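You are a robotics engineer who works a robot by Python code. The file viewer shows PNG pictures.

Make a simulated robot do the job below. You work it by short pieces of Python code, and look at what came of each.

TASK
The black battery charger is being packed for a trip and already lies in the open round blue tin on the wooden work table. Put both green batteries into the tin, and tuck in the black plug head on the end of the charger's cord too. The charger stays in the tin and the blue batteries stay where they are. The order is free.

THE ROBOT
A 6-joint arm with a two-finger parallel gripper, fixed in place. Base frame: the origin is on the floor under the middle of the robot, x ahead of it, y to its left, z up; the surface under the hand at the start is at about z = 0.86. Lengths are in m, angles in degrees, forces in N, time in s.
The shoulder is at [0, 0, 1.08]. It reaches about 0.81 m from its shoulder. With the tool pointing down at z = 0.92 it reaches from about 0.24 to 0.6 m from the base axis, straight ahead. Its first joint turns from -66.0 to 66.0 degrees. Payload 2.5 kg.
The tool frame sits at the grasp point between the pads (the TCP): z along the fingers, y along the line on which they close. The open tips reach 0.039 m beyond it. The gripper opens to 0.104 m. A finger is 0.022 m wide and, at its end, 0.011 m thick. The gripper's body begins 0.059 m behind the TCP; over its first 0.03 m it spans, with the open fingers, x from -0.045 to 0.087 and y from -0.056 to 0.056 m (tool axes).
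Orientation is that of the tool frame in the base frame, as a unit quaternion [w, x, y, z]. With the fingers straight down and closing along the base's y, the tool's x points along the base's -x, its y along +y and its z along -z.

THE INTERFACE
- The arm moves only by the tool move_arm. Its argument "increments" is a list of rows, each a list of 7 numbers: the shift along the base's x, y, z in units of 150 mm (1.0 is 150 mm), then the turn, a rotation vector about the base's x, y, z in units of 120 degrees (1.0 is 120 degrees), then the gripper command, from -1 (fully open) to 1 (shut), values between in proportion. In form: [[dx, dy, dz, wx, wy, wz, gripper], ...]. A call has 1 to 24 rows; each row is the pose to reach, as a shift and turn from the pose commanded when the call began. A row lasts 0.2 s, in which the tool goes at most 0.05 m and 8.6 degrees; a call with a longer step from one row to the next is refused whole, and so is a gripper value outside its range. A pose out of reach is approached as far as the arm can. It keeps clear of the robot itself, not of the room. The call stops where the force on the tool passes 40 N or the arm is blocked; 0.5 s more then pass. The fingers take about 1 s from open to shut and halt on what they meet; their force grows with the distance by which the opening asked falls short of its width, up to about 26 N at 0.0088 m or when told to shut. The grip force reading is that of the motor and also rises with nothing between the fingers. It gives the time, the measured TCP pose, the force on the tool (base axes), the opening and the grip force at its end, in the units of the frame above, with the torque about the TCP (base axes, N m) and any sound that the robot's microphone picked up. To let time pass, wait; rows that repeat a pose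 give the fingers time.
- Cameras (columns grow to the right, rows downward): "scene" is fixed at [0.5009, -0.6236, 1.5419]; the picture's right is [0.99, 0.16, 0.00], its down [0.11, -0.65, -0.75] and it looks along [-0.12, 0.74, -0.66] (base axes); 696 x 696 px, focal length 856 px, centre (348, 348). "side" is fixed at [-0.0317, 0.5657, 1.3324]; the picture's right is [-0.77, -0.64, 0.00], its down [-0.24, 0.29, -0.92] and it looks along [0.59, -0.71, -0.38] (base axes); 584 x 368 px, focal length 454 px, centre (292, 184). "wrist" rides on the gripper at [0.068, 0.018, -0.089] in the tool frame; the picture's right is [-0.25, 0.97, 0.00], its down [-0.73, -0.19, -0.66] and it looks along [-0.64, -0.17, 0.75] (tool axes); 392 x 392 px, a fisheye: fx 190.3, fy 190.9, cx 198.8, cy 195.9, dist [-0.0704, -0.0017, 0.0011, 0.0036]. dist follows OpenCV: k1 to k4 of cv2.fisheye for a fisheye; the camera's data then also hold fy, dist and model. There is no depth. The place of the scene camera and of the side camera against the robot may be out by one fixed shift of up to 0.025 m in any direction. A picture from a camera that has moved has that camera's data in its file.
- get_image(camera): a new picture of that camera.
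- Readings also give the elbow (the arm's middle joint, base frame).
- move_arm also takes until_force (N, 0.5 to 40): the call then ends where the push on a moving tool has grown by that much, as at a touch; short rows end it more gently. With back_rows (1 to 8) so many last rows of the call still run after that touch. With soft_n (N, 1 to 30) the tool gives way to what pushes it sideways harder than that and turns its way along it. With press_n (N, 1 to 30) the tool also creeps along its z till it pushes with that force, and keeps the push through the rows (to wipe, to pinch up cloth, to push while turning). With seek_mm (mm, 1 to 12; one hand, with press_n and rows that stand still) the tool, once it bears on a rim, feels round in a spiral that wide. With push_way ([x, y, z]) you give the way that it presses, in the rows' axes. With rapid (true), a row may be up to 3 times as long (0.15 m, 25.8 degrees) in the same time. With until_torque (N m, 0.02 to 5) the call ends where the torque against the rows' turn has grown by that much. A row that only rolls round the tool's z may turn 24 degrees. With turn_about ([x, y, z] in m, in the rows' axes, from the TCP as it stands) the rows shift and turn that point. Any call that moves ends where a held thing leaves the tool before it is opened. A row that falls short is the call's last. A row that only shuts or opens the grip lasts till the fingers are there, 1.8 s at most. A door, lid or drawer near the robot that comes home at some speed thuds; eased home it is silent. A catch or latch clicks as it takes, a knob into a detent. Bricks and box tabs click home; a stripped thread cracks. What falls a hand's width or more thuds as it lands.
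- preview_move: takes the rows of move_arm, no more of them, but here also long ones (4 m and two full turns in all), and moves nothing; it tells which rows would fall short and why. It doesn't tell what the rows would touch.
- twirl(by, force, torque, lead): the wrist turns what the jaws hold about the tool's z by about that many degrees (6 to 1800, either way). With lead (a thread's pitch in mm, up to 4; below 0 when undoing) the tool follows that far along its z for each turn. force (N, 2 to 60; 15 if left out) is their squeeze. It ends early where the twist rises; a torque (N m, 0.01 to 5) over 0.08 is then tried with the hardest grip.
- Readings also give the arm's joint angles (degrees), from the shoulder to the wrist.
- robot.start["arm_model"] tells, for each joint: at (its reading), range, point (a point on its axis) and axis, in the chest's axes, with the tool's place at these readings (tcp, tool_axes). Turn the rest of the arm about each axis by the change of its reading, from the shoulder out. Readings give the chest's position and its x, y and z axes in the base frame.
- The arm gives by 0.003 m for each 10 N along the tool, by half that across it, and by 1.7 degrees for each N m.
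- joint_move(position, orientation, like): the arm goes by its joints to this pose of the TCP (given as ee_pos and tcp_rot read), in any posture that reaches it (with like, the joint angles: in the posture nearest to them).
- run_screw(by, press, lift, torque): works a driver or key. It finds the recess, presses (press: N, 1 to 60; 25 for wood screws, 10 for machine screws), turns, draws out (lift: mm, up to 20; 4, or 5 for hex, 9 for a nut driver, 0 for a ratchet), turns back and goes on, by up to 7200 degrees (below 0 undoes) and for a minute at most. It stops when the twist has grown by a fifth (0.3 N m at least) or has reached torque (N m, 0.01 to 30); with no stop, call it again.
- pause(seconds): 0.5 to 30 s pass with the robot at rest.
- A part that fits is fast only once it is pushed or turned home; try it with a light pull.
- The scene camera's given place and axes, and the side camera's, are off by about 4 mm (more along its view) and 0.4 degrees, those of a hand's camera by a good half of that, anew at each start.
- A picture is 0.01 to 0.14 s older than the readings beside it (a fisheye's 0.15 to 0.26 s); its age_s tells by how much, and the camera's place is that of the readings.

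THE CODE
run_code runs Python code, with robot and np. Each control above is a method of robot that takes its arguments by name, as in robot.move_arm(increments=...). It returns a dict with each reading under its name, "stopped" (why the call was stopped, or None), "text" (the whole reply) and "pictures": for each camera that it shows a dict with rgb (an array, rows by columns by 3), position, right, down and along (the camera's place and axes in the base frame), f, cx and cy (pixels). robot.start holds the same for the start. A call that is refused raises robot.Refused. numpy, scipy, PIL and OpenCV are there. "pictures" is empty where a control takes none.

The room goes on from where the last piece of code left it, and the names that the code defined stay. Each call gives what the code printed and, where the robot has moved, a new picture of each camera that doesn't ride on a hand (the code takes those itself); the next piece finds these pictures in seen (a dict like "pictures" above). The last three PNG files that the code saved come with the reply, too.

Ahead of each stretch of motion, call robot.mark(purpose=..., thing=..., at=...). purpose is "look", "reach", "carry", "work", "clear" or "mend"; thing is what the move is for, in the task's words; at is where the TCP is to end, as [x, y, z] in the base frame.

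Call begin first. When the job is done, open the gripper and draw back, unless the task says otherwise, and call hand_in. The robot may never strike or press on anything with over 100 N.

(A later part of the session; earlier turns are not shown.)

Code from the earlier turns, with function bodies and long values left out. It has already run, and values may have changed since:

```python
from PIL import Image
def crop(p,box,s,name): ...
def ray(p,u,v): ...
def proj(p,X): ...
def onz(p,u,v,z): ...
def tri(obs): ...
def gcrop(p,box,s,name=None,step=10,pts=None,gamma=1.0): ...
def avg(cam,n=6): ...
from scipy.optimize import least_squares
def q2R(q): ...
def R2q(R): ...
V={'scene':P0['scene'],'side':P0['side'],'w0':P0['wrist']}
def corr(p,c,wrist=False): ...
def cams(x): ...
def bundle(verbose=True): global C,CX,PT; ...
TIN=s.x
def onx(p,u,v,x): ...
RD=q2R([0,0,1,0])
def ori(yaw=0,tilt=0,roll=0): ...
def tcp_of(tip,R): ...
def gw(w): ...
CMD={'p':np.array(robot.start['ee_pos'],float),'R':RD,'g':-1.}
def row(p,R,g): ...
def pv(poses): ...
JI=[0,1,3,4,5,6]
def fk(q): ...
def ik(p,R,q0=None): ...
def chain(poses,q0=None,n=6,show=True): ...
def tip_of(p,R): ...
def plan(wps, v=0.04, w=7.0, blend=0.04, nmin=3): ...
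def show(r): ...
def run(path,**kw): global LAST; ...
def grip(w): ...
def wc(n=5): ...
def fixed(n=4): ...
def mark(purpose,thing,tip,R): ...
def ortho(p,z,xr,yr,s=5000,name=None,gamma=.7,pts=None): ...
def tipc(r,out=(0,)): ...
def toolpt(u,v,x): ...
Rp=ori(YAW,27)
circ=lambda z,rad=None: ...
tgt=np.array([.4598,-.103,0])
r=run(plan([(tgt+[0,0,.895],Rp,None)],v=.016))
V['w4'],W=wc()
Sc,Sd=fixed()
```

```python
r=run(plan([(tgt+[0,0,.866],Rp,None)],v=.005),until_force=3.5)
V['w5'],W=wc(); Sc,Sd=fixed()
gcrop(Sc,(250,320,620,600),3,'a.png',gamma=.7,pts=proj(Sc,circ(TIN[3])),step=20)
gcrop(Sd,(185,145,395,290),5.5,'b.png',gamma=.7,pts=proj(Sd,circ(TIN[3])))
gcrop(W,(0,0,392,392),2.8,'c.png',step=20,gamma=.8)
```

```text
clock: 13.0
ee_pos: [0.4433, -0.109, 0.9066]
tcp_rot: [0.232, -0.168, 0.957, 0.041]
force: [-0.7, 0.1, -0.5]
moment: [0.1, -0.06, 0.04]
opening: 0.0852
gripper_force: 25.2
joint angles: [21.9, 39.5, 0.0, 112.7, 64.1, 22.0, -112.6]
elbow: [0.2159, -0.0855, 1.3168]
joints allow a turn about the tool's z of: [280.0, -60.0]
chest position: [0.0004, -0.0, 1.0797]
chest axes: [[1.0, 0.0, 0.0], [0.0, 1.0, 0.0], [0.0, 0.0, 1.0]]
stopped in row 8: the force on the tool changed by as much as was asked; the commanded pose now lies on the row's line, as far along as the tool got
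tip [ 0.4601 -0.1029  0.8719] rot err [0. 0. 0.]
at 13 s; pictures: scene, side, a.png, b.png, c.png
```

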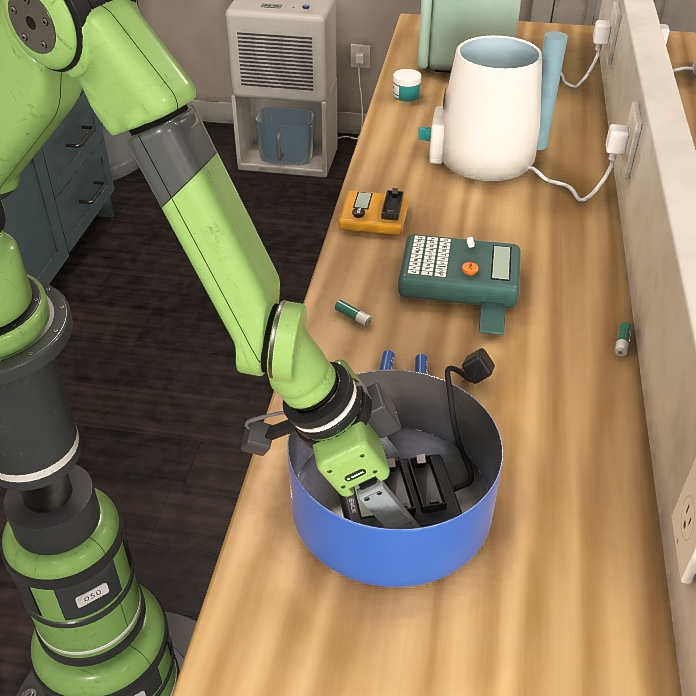

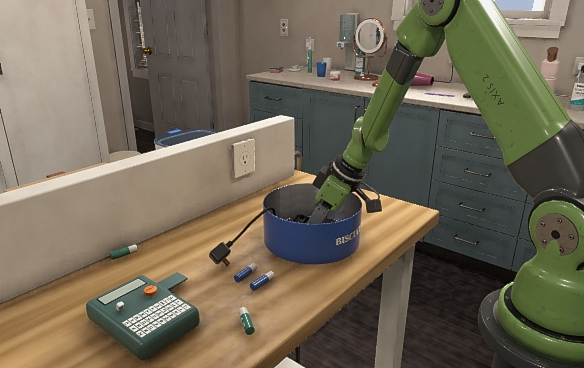

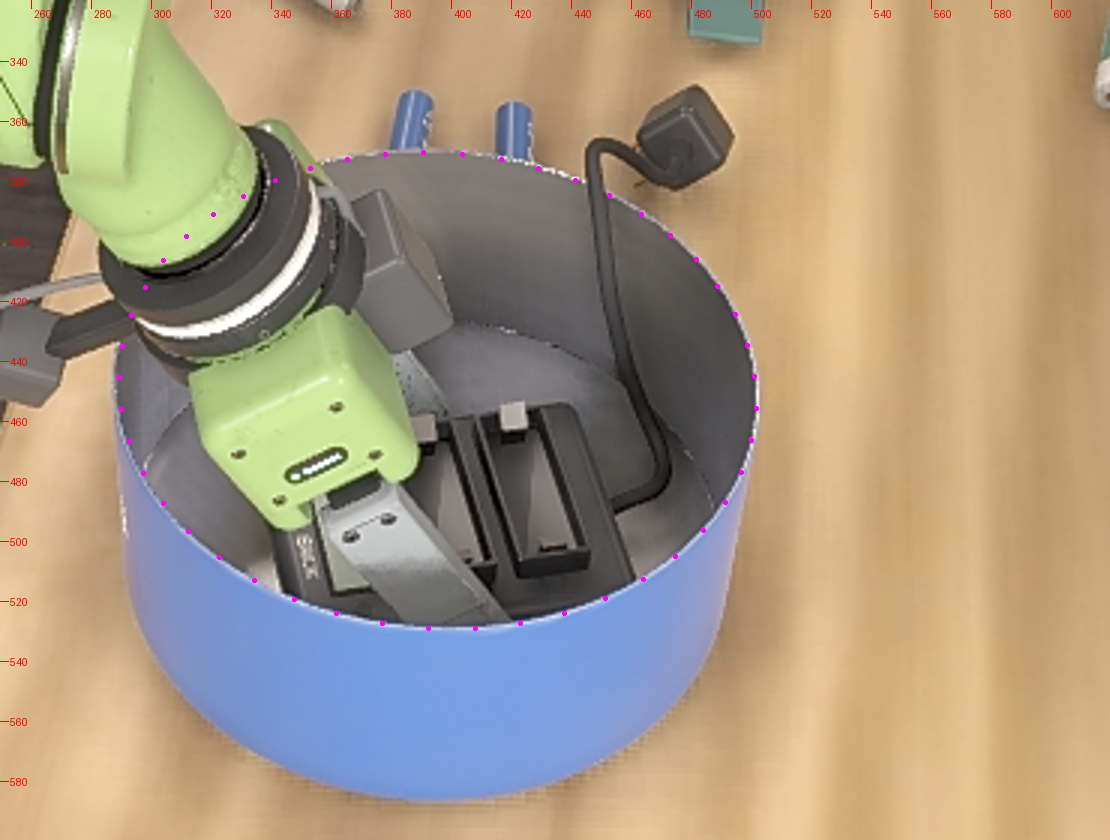

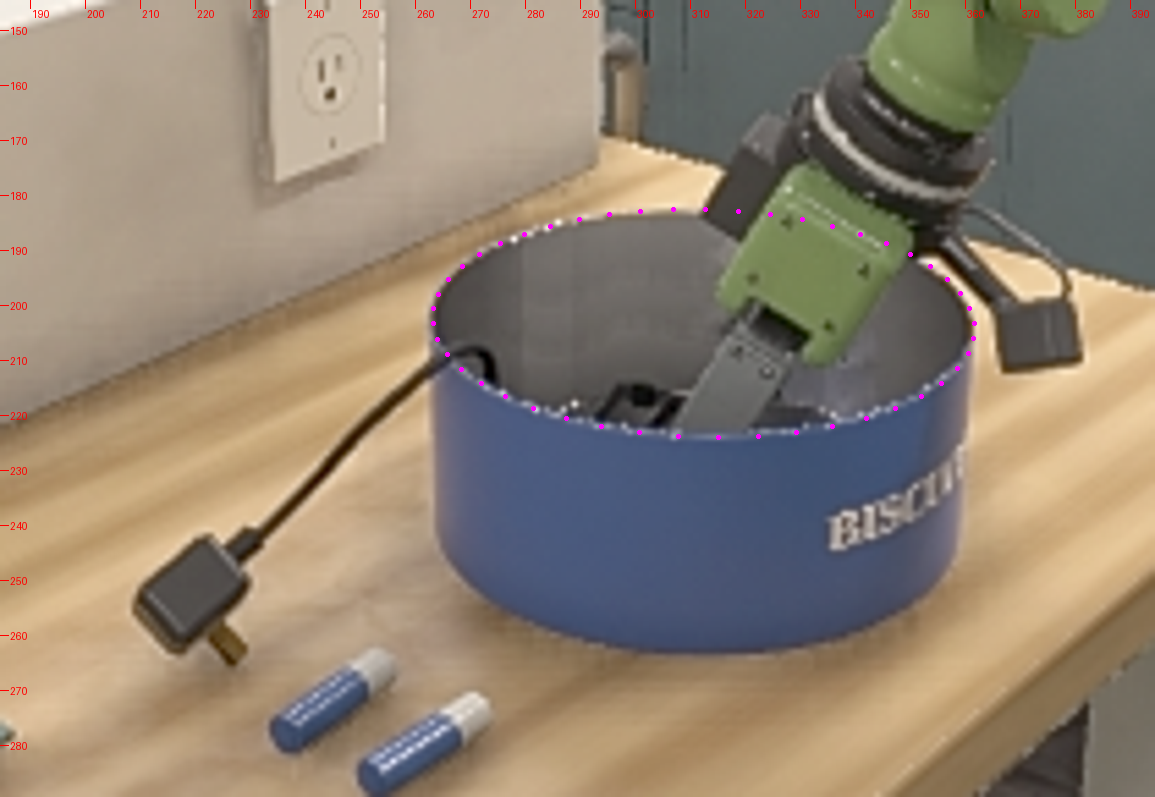

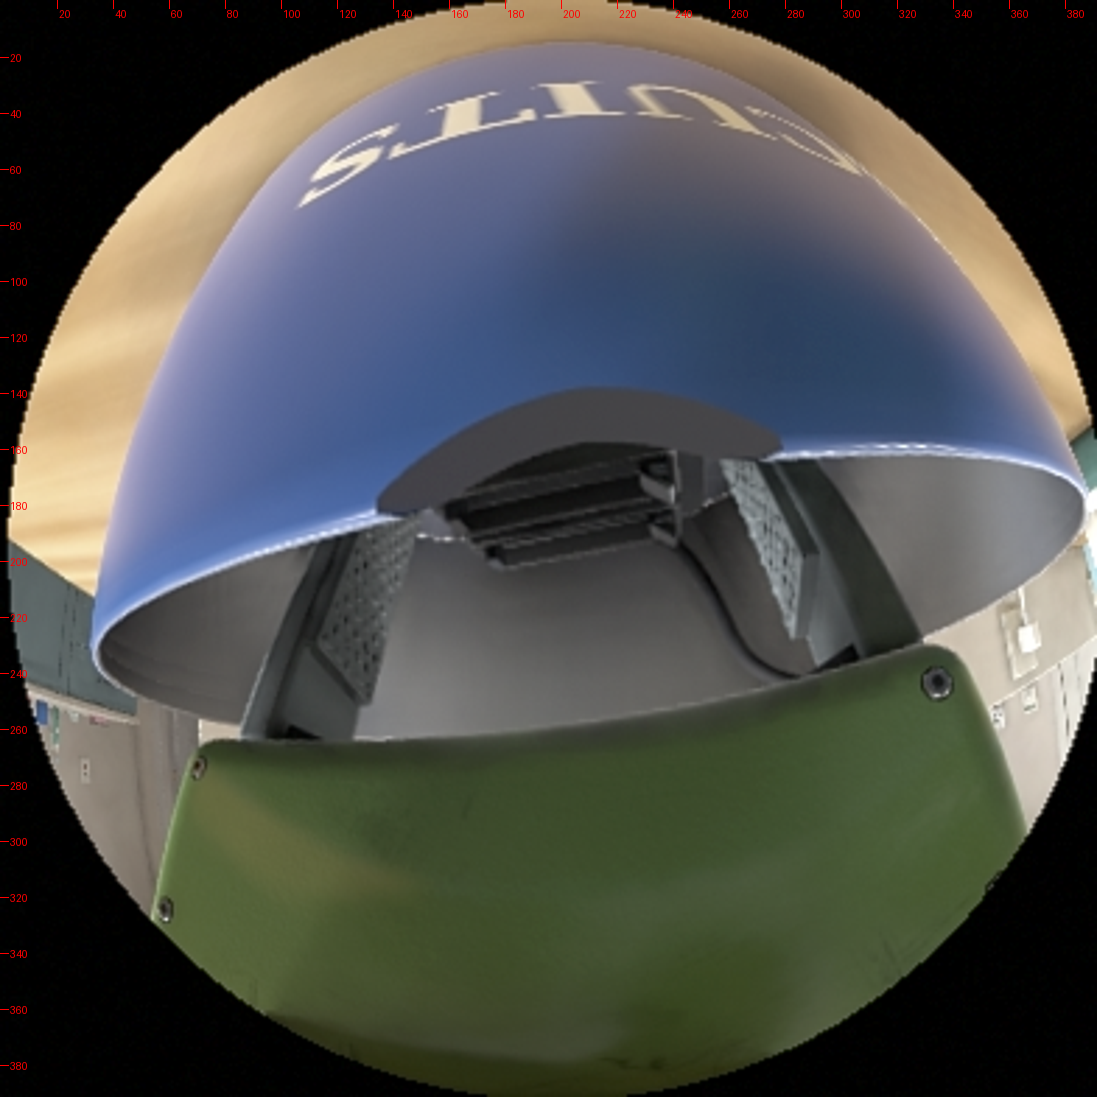

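```python
CMD.update(p=tcp_of(tgt+[0,0,.8722],Rp),R=Rp)
mark('clear','black battery charger',tgt+[0,0,.975],Rp)
r=grip(.096)
G1=(PT['g1p']+PT['g1m'])/2; d=PT['g1m']-PT['g1p']; y1=np.degrees(np.arctan2(d[1],d[0]))-90; print(G1,y1)
Rg1=ori(y1,0)
pa=plan([(tgt+[0,0,.92],Rp,None),(tgt+[-.008,0,.975],ori(22,20),None)],v=.03)
r=run(pa)
mark('reach','green battery',[G1[0],G1[1],.856],Rg1)
pb=plan([((.395,.085,.99),ori(50,3),.070),((G1[0],G1[1],.935),Rg1,.066),((G1[0],G1[1],.905),Rg1,.066)],v=.04)
o=chain([(CMD['p'],CMD['R'])]+[(tcp_of(t,R),R) for t,R,g in pb],q0=np.array(r['joint angles'])[JI],n=1)
print(np.array([p[0] for p in pb]).round(3))
if o[:,-1].max()<1 and not r['stopped']:
    r=run(pb)
V['w6'],W=wc(); Sc,Sd=fixed()
gcrop(Sc,(290,220,420,350),8,'a.png',gamma=.8,pts=proj(Sc,tipc(r,(0,.011))))
gcrop(Sd,(200,230,300,345),9,'b.png',gamma=.7,pts=proj(Sd,tipc(r,(0,.011))))
gcrop(W,(0,0,392,392),2.8,'c.png',step=20,gamma=.8,pts=proj(W,tipc(r)))
```

```text
clock: 13.6
ee_pos: [0.4435, -0.1098, 0.9056]
tcp_rot: [0.232, -0.168, 0.957, 0.041]
force: [-0.3, 0.7, -1.1]
mean force: [-0.38, 0.37, -0.22]
moment: [0.0, 0.0, -0.03]
opening: 0.0956
gripper_force: 0.1
joint angles: [22.1, 39.5, 0.0, 112.6, 63.8, 22.1, -112.6]
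elbow: [0.2133, -0.0852, 1.3151]
joints allow a turn about the tool's z of: [280.0, -60.0]
chest position: [0.0004, -0.0, 1.0797]
chest axes: [[1.0, 0.0, 0.0], [0.0, 1.0, 0.0], [0.0, 0.0, 1.0]]
tip [ 0.4603 -0.1037  0.8709] rot err [ 0.12 -0.23 -0.08]
[0.36782519 0.17301666 0.86725259] 58.329662054184865
clock: 15.1
ee_pos: [0.4386, -0.1092, 1.0116]
tcp_rot: [0.172, -0.187, 0.967, 0.031]
force: [0.3, 0.1, -0.2]
moment: [-0.04, -0.01, -0.01]
opening: 0.0956
gripper_force: 0.1
joint angles: [20.0, 26.7, 0.0, 104.1, 11.9, 41.8, -69.5]
elbow: [0.1636, -0.0592, 1.3628]
joints allow a turn about the tool's z of: [240.0, -100.0]
chest position: [0.0004, -0.0, 1.0797]
chest axes: [[1.0, 0.0, 0.0], [0.0, 1.0, 0.0], [0.0, 0.0, 1.0]]
tip [ 0.4511 -0.1044  0.975 ] rot err [-0.19 -0.21 -0.15]
[[ 18.  26. 104.   9.  43. -68.   0.]
 [ 14.  25. 105.   5.  45. -66.   0.]
 [  8.  23. 106.  -0.  48. -62.   0.]
 [  2.  23. 105.  -5.  51. -60.   0.]
 [ -4.  23. 104. -10.  56. -58.   0.]
 [-10.  24. 103. -13.  59. -56.   0.]
 [-16.  25. 103. -14.  58. -54.   0.]
 [-21.  28. 103. -14.  56. -50.   0.]
 [-25.  31. 103. -14.  54. -48.   0.]
 [-25.  33. 104. -13.  50. -46.   0.]
 [-25.  34. 105. -13.  48. -46.   0.]]
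[[ 0.448 -0.089  0.976]
 [ 0.439 -0.062  0.978]
 [ 0.429 -0.026  0.981]
 [ 0.418  0.01   0.984]
 [ 0.407  0.046  0.987]
 [ 0.396  0.08   0.985]
 [ 0.386  0.113  0.973]
 [ 0.377  0.143  0.954]
 [ 0.369  0.169  0.935]
 [ 0.368  0.173  0.916]
 [ 0.368  0.173  0.905]]
clock: 17.7
ee_pos: [0.3669, 0.1717, 0.9421]
tcp_rot: [0.0, -0.487, 0.873, 0.002]
force: [-0.2, 0.6, -1.0]
moment: [-0.01, -0.01, -0.02]
opening: 0.0675
gripper_force: 0.1
joint angles: [-25.1, 34.3, 0.0, 104.9, -12.1, 47.5, -45.9]
elbow: [0.1928, 0.0889, 1.3365]
joints allow a turn about the tool's z of: [210.0, -120.0]
chest position: [0.0004, -0.0, 1.0797]
chest axes: [[1.0, 0.0, 0.0], [0.0, 1.0, 0.0], [0.0, 0.0, 1.0]]
tip [0.3668 0.1718 0.9031] rot err [ 0.2   0.11 -0.02]
at 18 s; pictures: scene, side, a.png, b.png, c.png
```

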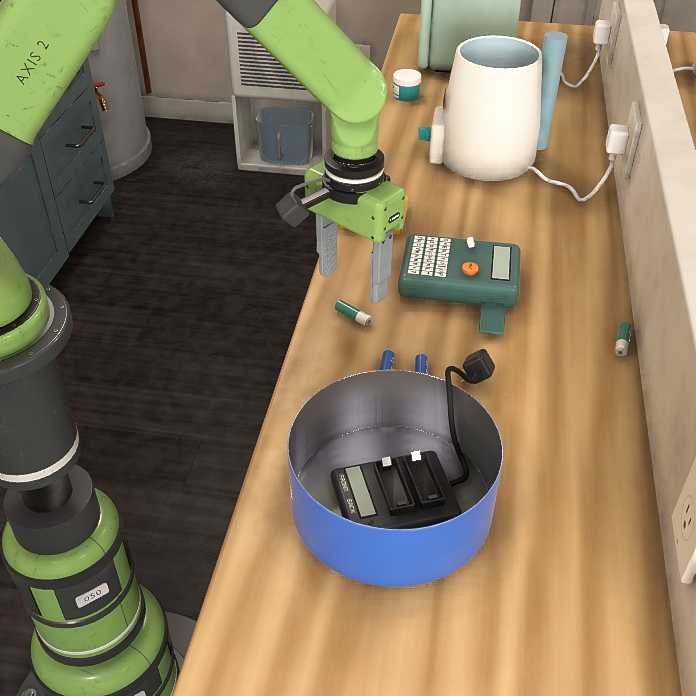

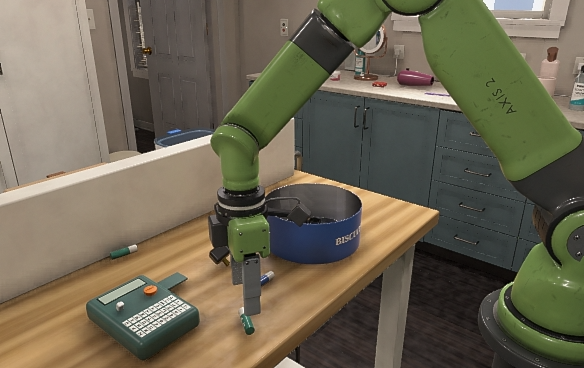

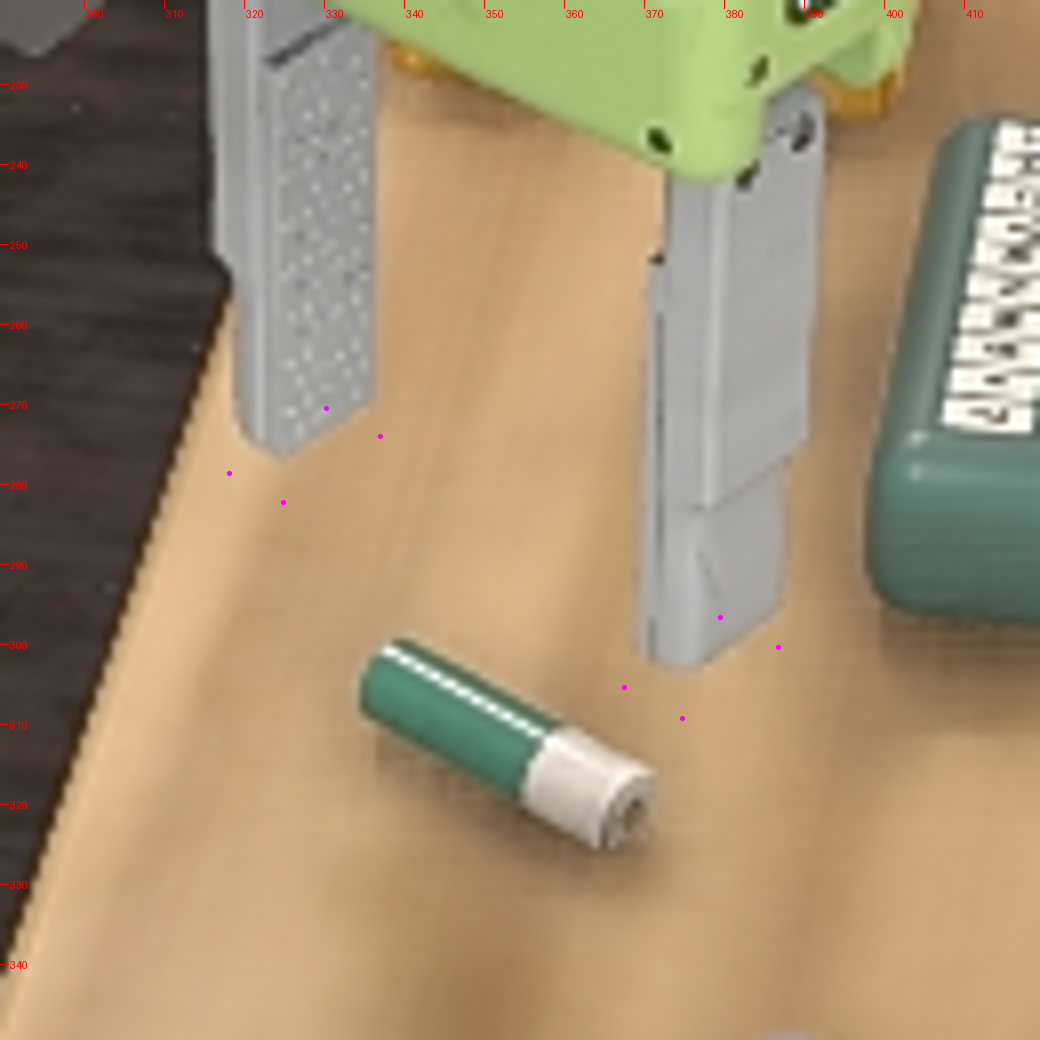

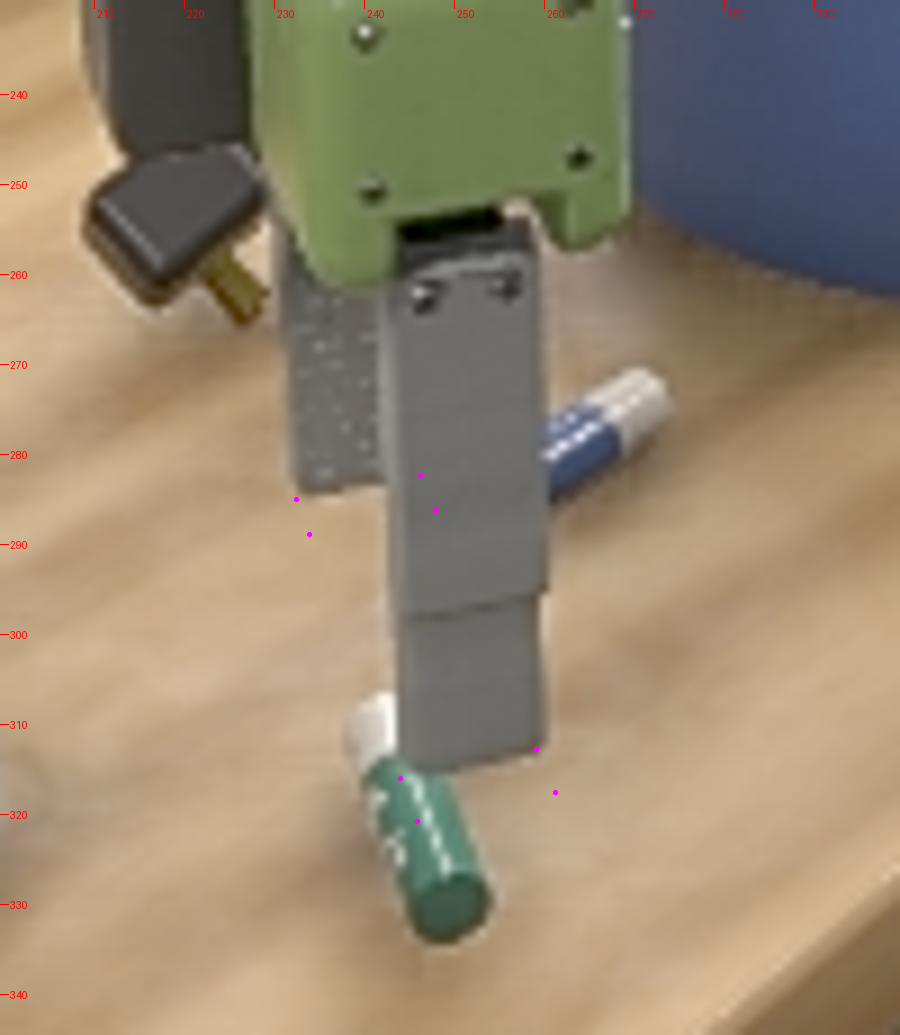

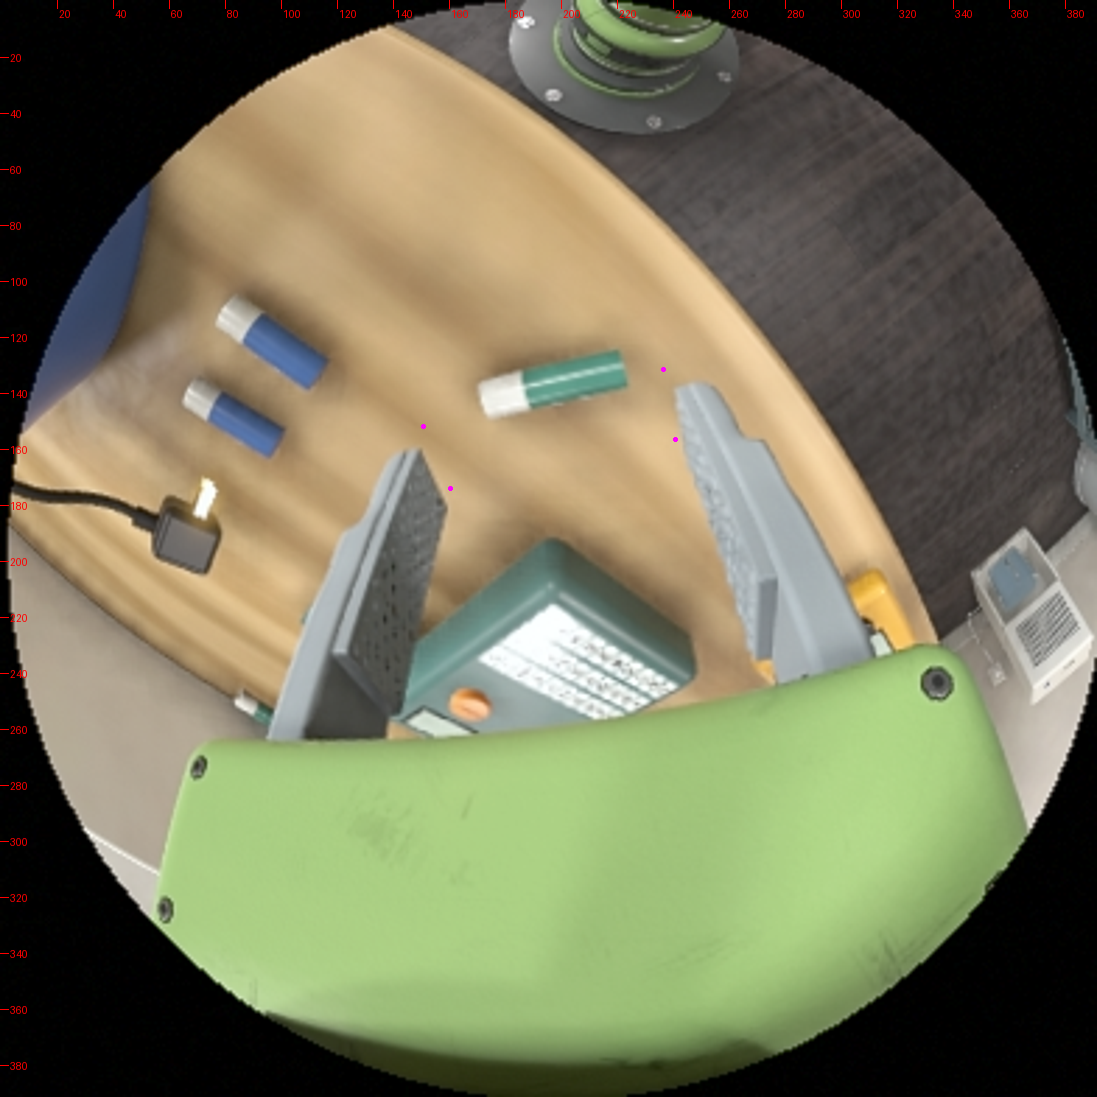

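```python
Rn=q2R(r['tcp_rot']); pn=np.array(r['ee_pos'])
def fit_tip(obs):
    def f(x): return np.concatenate([proj(c,pn+Rn.apply([sx*.011+x[0],sy*(r['opening']/2+t+x[3])+x[1],x[2]]))[0]-uv for c,sx,sy,t,uv in obs])
    s=least_squares(f,[0,0,.03,0]); return s.x.round(4),s.fun.round(1)
print(fit_tip([(Sc,1,1,0,(324.5,277)),(Sc,-1,1,0,(336.3,269.5)),(Sc,1,-1,.011,(375.5,304)),(Sc,-1,-1,.011,(387.3,295.5)),(Sd,1,1,.011,(260.5,312.7)),(Sd,-1,1,.011,(245.3,315.5)),(Sd,-1,-1,0,(233.5,284.5))]))
gcrop(W,(110,115,290,265),6,'a.png',gamma=.8)
ortho(W,.867,(.32,.42),(.13,.22),s=8000,name='b.png',pts=[PT['g1p'],PT['g1m']])
```

```text
(array([ 0.0001, -0.0004,  0.031 ,  0.0002]), array([ 0.3,  0.1,  0.7, -0.6, -0.2,  0.2,  0. , -0.1,  0.6,  0.1,  0.4,  0.5,  0.1, -0.2]))
at 18 s; pictures: a.png, b.png
```

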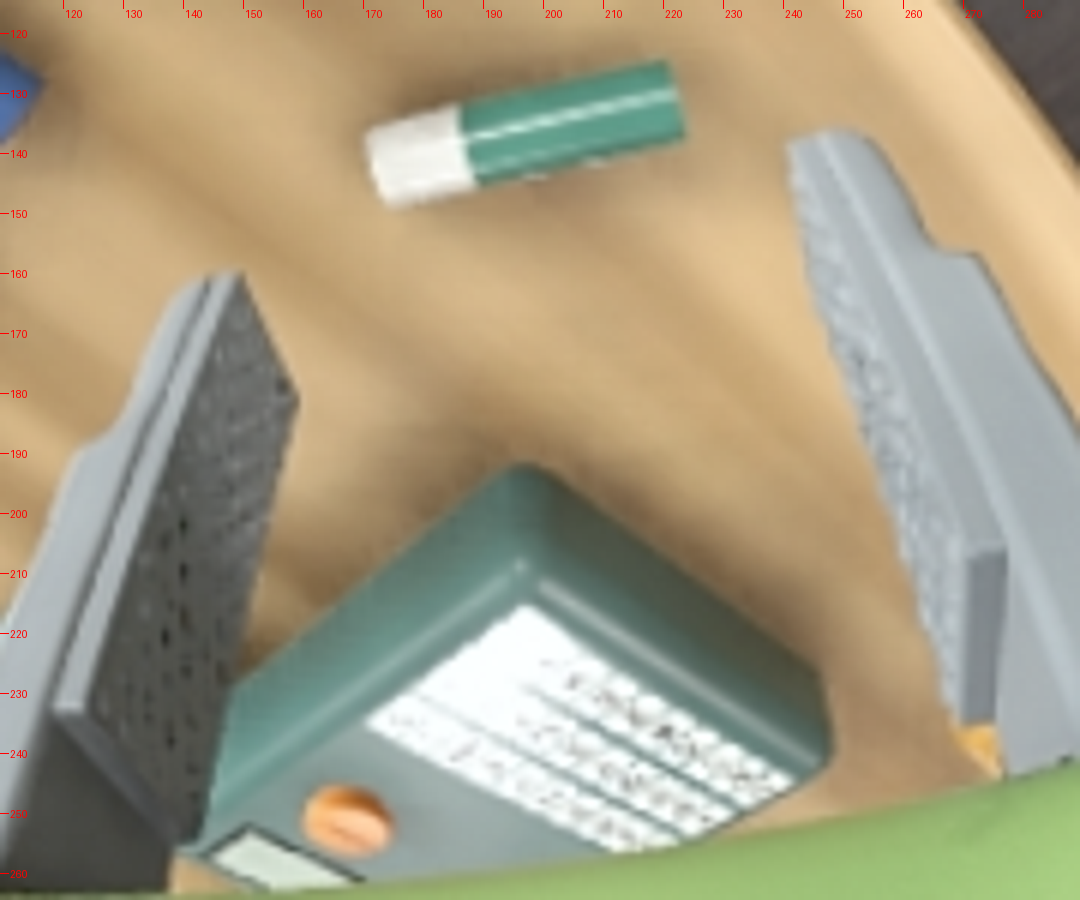

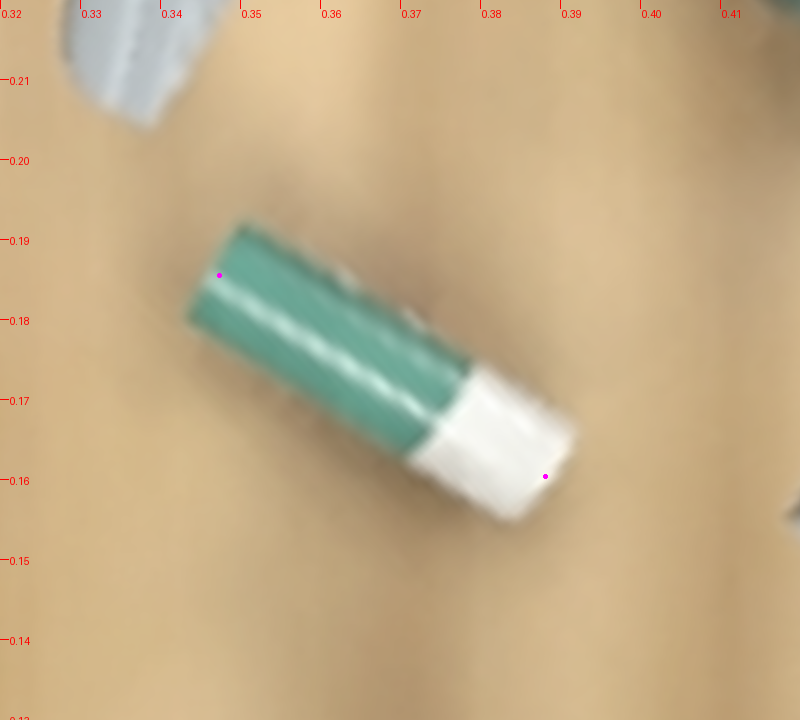

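```python
print(toolpt(271,207.5,.011),toolpt(122.5,232.3,.011))
ret=lambda w:.22*(.104-w)
def nom(tip,R,w): return np.array(tip,float)+R.apply([0,0,ret(w)])
def tipa(r): return np.array(r['ee_pos'])+q2R(r['tcp_rot']).apply([0,0,.039-ret(r['opening'])])
def tipc(r,out=(0,)):
    R=q2R(r['tcp_rot']); return np.array(r['ee_pos'])+R.apply([[sx*.011,sy*(r['opening']/2+t),.039-ret(r['opening'])] for sx in(-1,1) for sy in(-1,1) for t in out])
g=nom((.3683,.1738,.8622),Rg1,.059)
mark('reach','green battery',g,Rg1)
r=run(plan([(g+[0,0,.025],Rg1,.058),(g,Rg1,.058)],v=.015)); print(tipa(r))
if not r['stopped'] and np.linalg.norm(r['force'])<6:
    r=grip(.042); print(tipa(r))
V['w7'],W=wc(); Sc,Sd=fixed()
gcrop(Sc,(300,250,410,350),8,'a.png',gamma=.8,pts=proj(Sc,tipc(r,(0,.011))))
ortho(Sc,.883,(.34,.56),(-.21,.01),s=4500,name='b.png',pts=circ(.88))
gcrop(W,(110,100,290,265),6,'c.png',gamma=.8)
```

```text
[ 0.011       0.03262485 -0.03723475] [ 0.011      -0.03496836 -0.03666787]
clock: 19.3
ee_pos: [0.3688, 0.1737, 0.8905]
tcp_rot: [0.0, -0.486, 0.874, 0.002]
force: [0.2, 0.0, 4.5]
moment: [-0.07, -0.06, -0.05]
opening: 0.0572
gripper_force: 0.0
joint angles: [-25.1, 41.1, 0.0, 105.8, -9.7, 38.4, -43.1]
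elbow: [0.2158, 0.1016, 1.3089]
joints allow a turn about the tool's z of: [210.0, -130.0]
chest position: [0.0004, -0.0, 1.0797]
chest axes: [[1.0, 0.0, 0.0], [0.0, 1.0, 0.0], [0.0, 0.0, 1.0]]
tip [0.3687 0.1738 0.8515] rot err [ 0.2   0.11 -0.18]
[0.3687442  0.17380034 0.86179623]
clock: 20.1
ee_pos: [0.3689, 0.1738, 0.89]
tcp_rot: [0.0, -0.486, 0.874, 0.001]
force: [0.6, -0.7, 0.4]
mean force: [-0.58, 0.03, 1.13]
moment: [-0.01, 0.0, 0.0]
opening: 0.0423
gripper_force: 0.1
joint angles: [-25.1, 41.2, 0.0, 105.8, -9.7, 38.2, -43.0]
elbow: [0.2192, 0.1004, 1.3089]
joints allow a turn about the tool's z of: [210.0, -130.0]
chest position: [0.0004, -0.0, 1.0797]
chest axes: [[1.0, 0.0, 0.0], [0.0, 1.0, 0.0], [0.0, 0.0, 1.0]]
tip [0.3689 0.1739 0.851 ] rot err [ 0.1   0.06 -0.18]
[0.36887529 0.17384444 0.86457405]
at 20 s; pictures: scene, side, a.png, b.png, c.png
```

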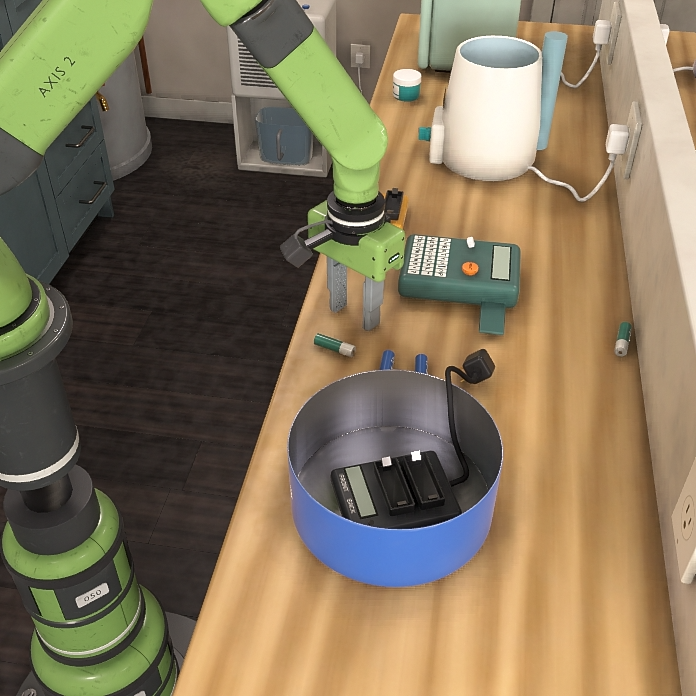

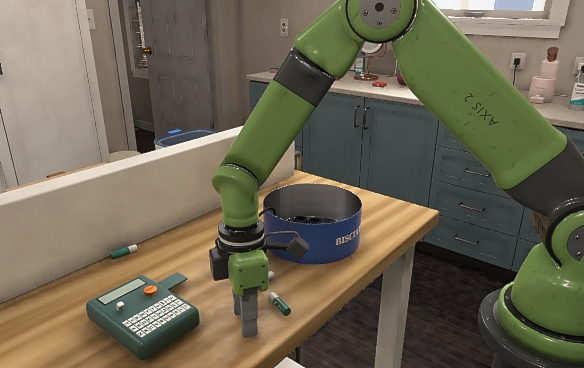

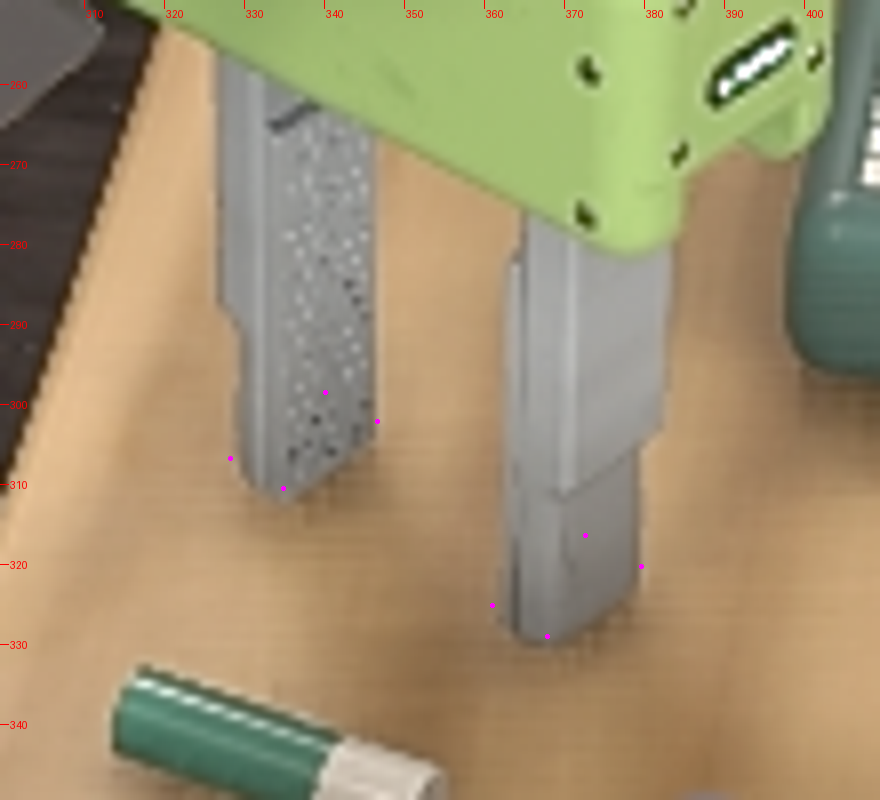

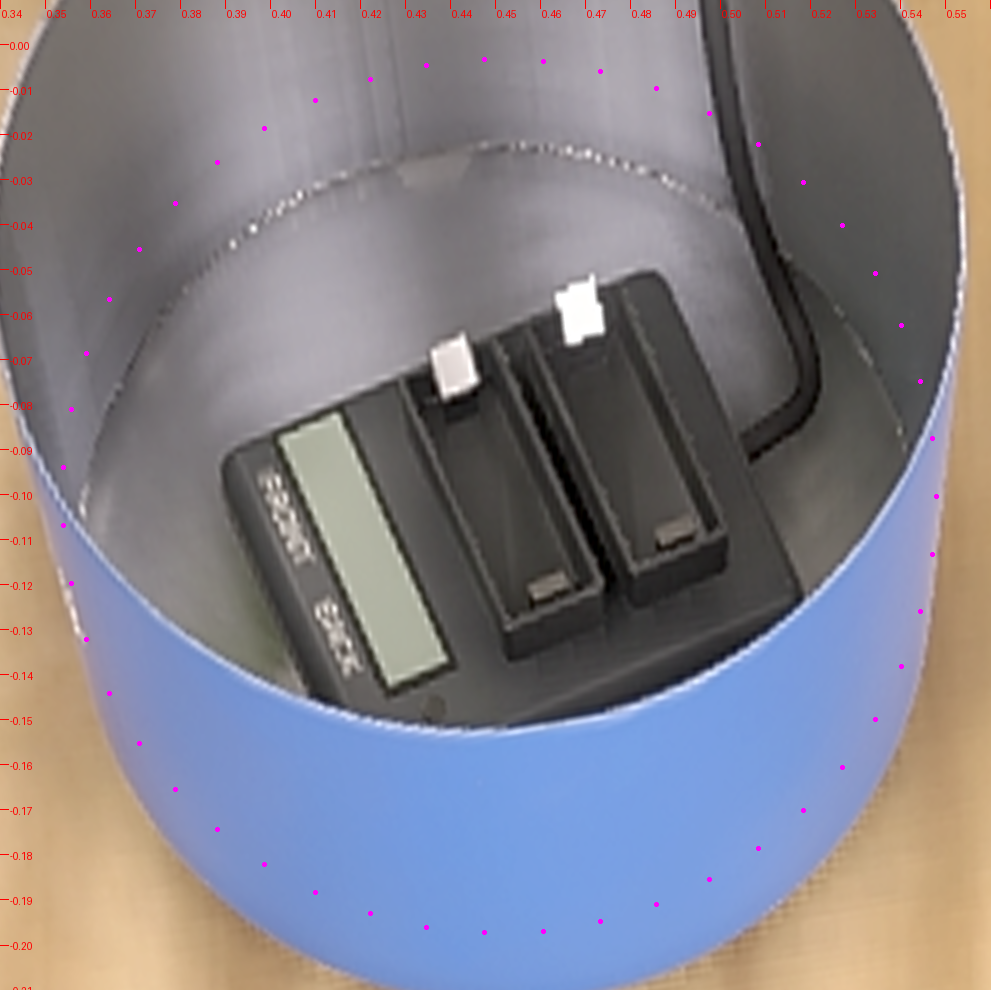

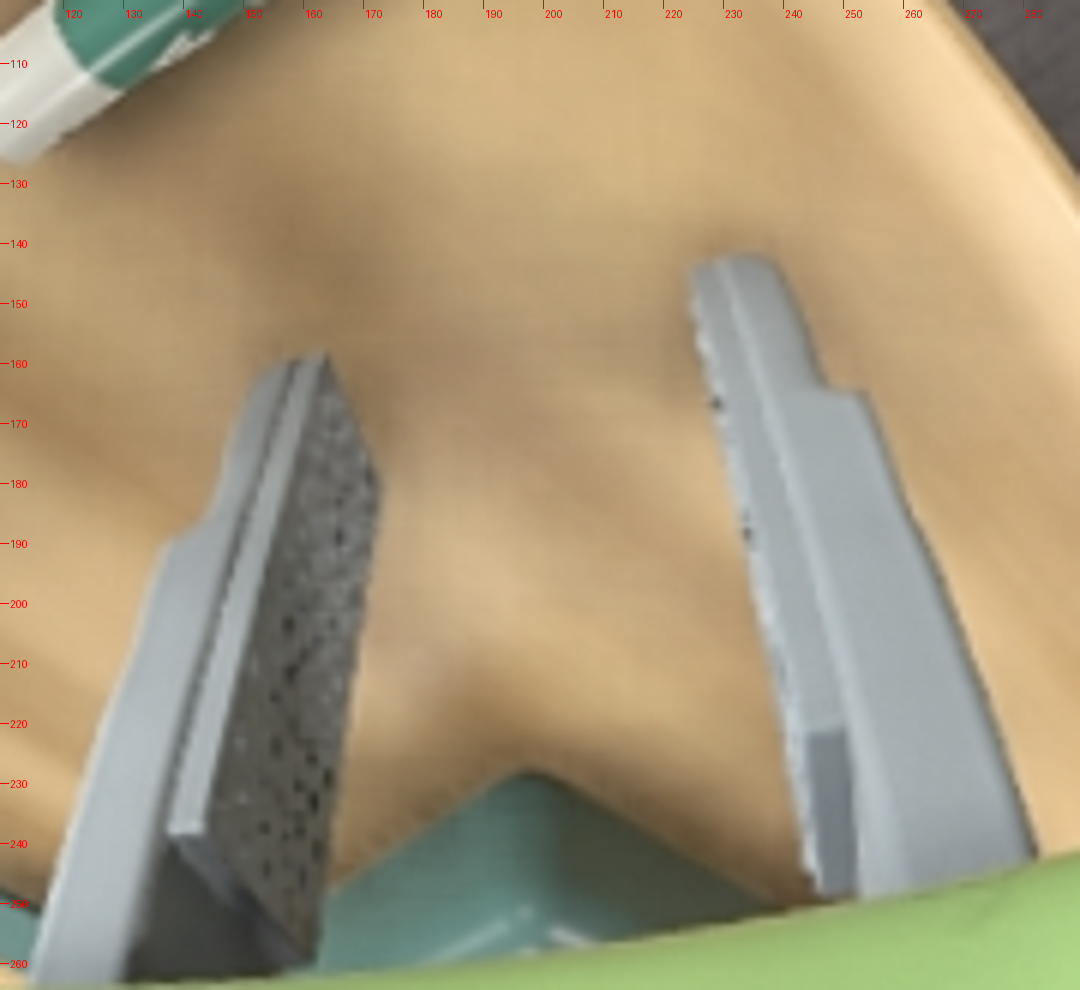

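```python
print(toolpt(243.7,222,.011),toolpt(143.3,238.3,.011))
a=ortho(W,.867,(.30,.41),(.07,.16),s=5000); b=ortho(Sc,.867,(.30,.41),(.07,.16),s=5000)
im=Image.new('RGB',(1100,450)); im.paste(a,(0,0)); im.paste(b,(550,0)); im.save('a.png')
gcrop(W,(0,0,392,392),2.5,'c.png',step=20,gamma=.8)
print(LAST['pictures'].keys())
if 'scene' in LAST['pictures']: gcrop(LAST['pictures']['scene'],(290,250,410,370),7,'b.png')
```

```text
[ 0.011       0.02032274 -0.04168326] [ 0.011      -0.02208431 -0.04178844]
dict_keys([])
at 20 s; pictures: a.png, c.png
```

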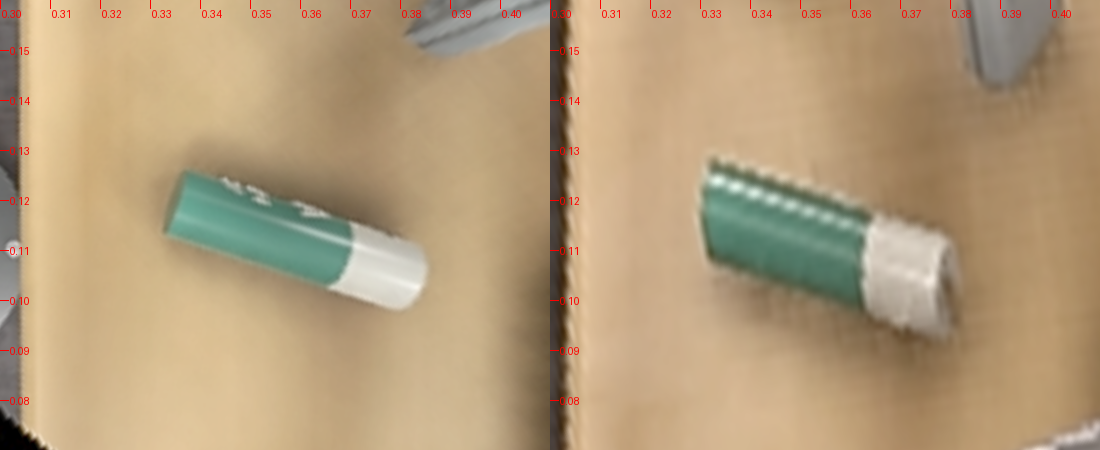

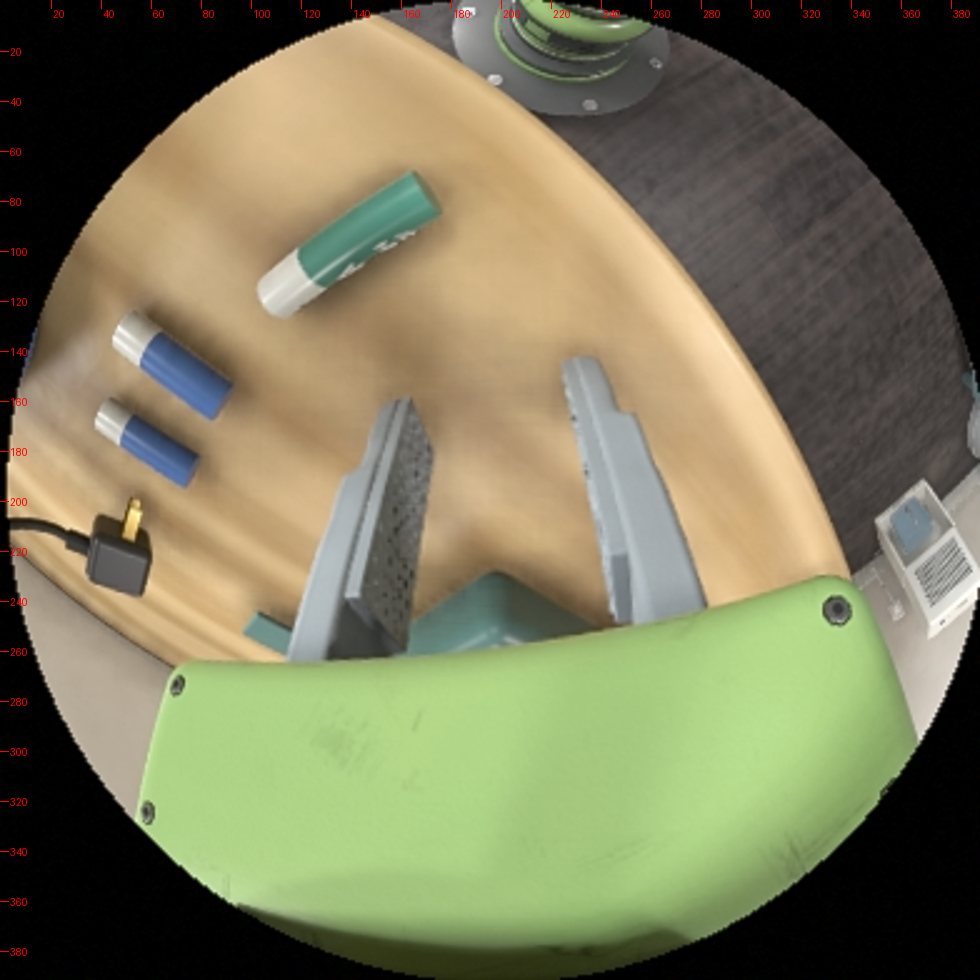

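```python
ret=lambda w:.19*(.104-w)
raw,Wb=wc(); Sc2,Sd2=fixed()
ims=[ortho(c,.868,(.30,.47),(.04,.14),s=3000) for c in (Wb,Sc2,Sd2,Sc)]
im=Image.new('RGB',(1020,600)); [im.paste(a,(510*(i%2),300*(i//2))) for i,a in enumerate(ims)]; im.save('a.png')
print(np.abs(Sc2['rgb'][325:365,305:365].astype(int)-Sc['rgb'][325:365,305:365]).max(), raw['position'],V['w7']['position'])
print(q2R(r['tcp_rot']).inv().apply(raw['position']-np.array(r['ee_pos'])))
```

```text
2 [0.3186 0.1247 0.9771] [0.3186 0.1247 0.9771]
[ 0.06816454  0.01697323 -0.08713676]
at 20 s; pictures: a.png
```

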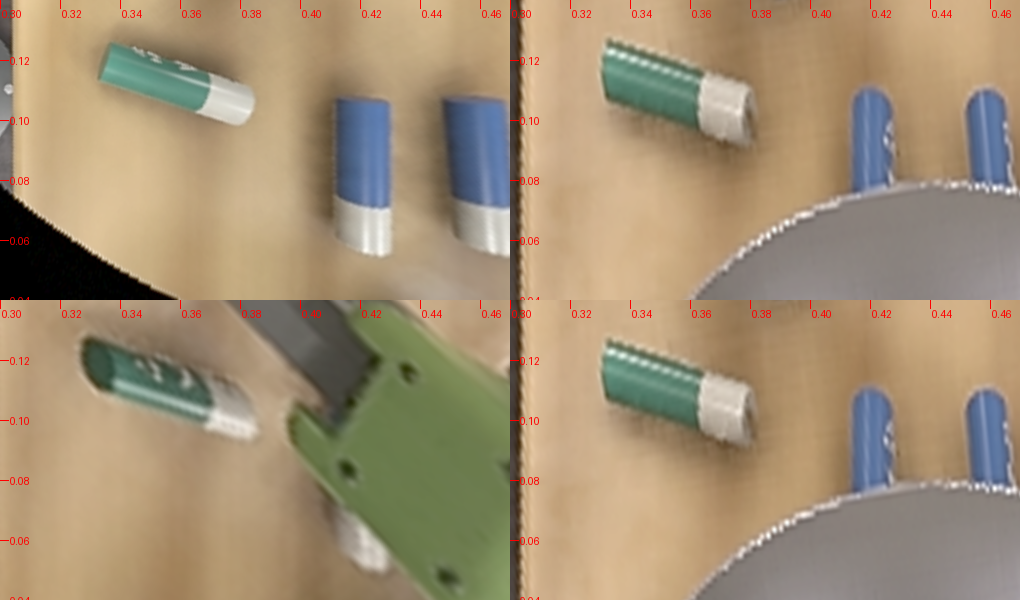

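```python
Rg1=ori(-17.7,0); G1=np.array([.357,.1115,0])
g=nom(G1+[0,0,.863],Rg1,.024)
mark('mend','green battery',g,Rg1)
r=run(plan([(nom((.367,.165,.90),RD,.042),ori(45,0),None),(nom(G1+[0,0,.902],RD,.04),ori(-12,0),.038),(nom(G1+[0,0,.886],RD,.036),Rg1,.036)],v=.03,w=7.5,blend=.02)); print(tipa(r))
V['w8'],W=wc(); Sc,Sd=fixed()
ortho(W,.868,(.31,.41),(.07,.16),s=7000,name='a.png',pts=tipc(r,(0,.011)))
```

```text
clock: 23.1
ee_pos: [0.357, 0.1102, 0.9116]
tcp_rot: [0.0, 0.154, 0.988, 0.001]
force: [-0.3, -0.2, 0.6]
moment: [-0.03, -0.01, 0.0]
opening: 0.0365
gripper_force: 0.2
joint angles: [-17.1, 34.6, 0.0, 114.2, -9.1, 36.2, 25.4]
elbow: [0.2023, 0.0612, 1.3356]
joints allow a turn about the tool's z of: [140.0, -200.0]
chest position: [0.0004, -0.0, 1.0797]
chest axes: [[1.0, 0.0, 0.0], [0.0, 1.0, 0.0], [0.0, 0.0, 1.0]]
tip [0.357  0.1103 0.8726] rot err [ 0.11 -0.02 -0.02]
[0.35700806 0.11025173 0.88542505]
at 23 s; pictures: scene, side, a.png
```

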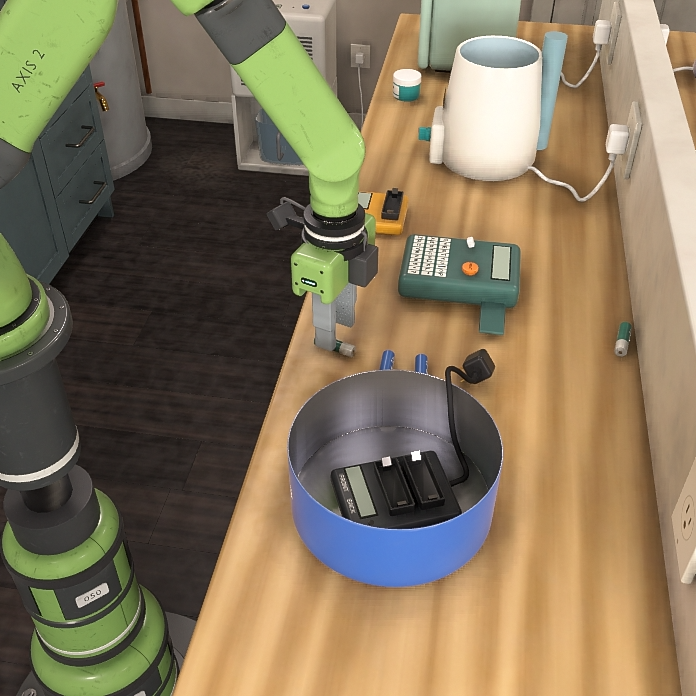

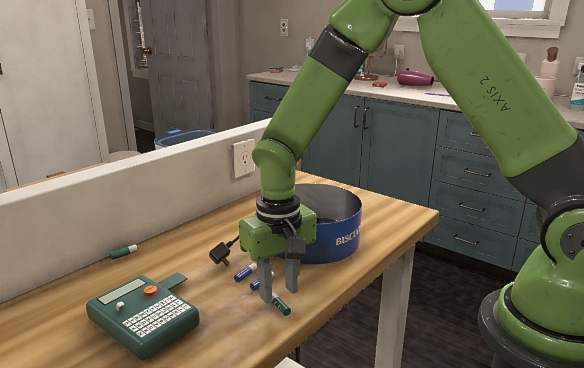

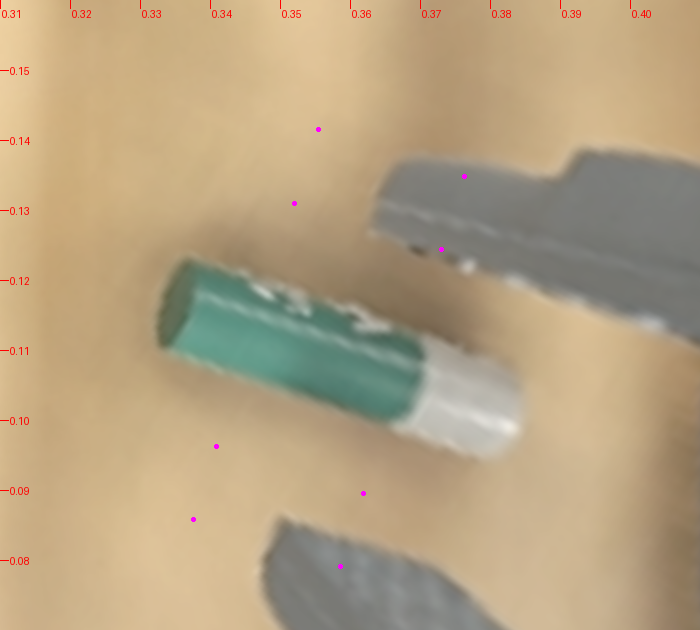

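```python
G1=np.array([.357,.1105,0])
p1=plan([(nom(G1+[0,0,.8645],RD,.032),Rg1,.032)],v=.012)
p2=[(nom(G1+[0,0,z],RD,w),Rg1,gw(wg)) for z,w,wg in [(.8637,.026,.026),(.8633,.020,.020),(.8632,.015,.013),(.8632,.015,.004)]]
r=run(p1+p2); print(tipa(r))
V['w9'],W=wc(); Sc,Sd=fixed()
gcrop(W,(130,90,270,265),5,'a.png',gamma=.8,pts=proj(W,tipc(r)))
gcrop(Sd,(245,260,315,330),10,'b.png',gamma=.7,pts=proj(Sd,tipc(r,(0,.011))))
```

```text
clock: 25.3
ee_pos: [0.356, 0.1098, 0.8862]
tcp_rot: [-0.001, 0.153, 0.988, 0.001]
force: [-0.3, 0.4, 2.6]
moment: [-0.01, 0.02, 0.02]
opening: 0.0147
gripper_force: 22.2
joint angles: [-17.0, 38.1, 0.0, 114.8, -7.7, 31.4, 26.4]
elbow: [0.2162, 0.0669, 1.3224]
joints allow a turn about the tool's z of: [140.0, -200.0]
chest position: [0.0004, -0.0, 1.0797]
chest axes: [[1.0, 0.0, 0.0], [0.0, 1.0, 0.0], [0.0, 0.0, 1.0]]
tip [0.3559 0.1099 0.8472] rot err [0.13 0.1  0.09]
[0.35596319 0.1098503  0.86416709]
at 25 s; pictures: scene, side, a.png, b.png
```

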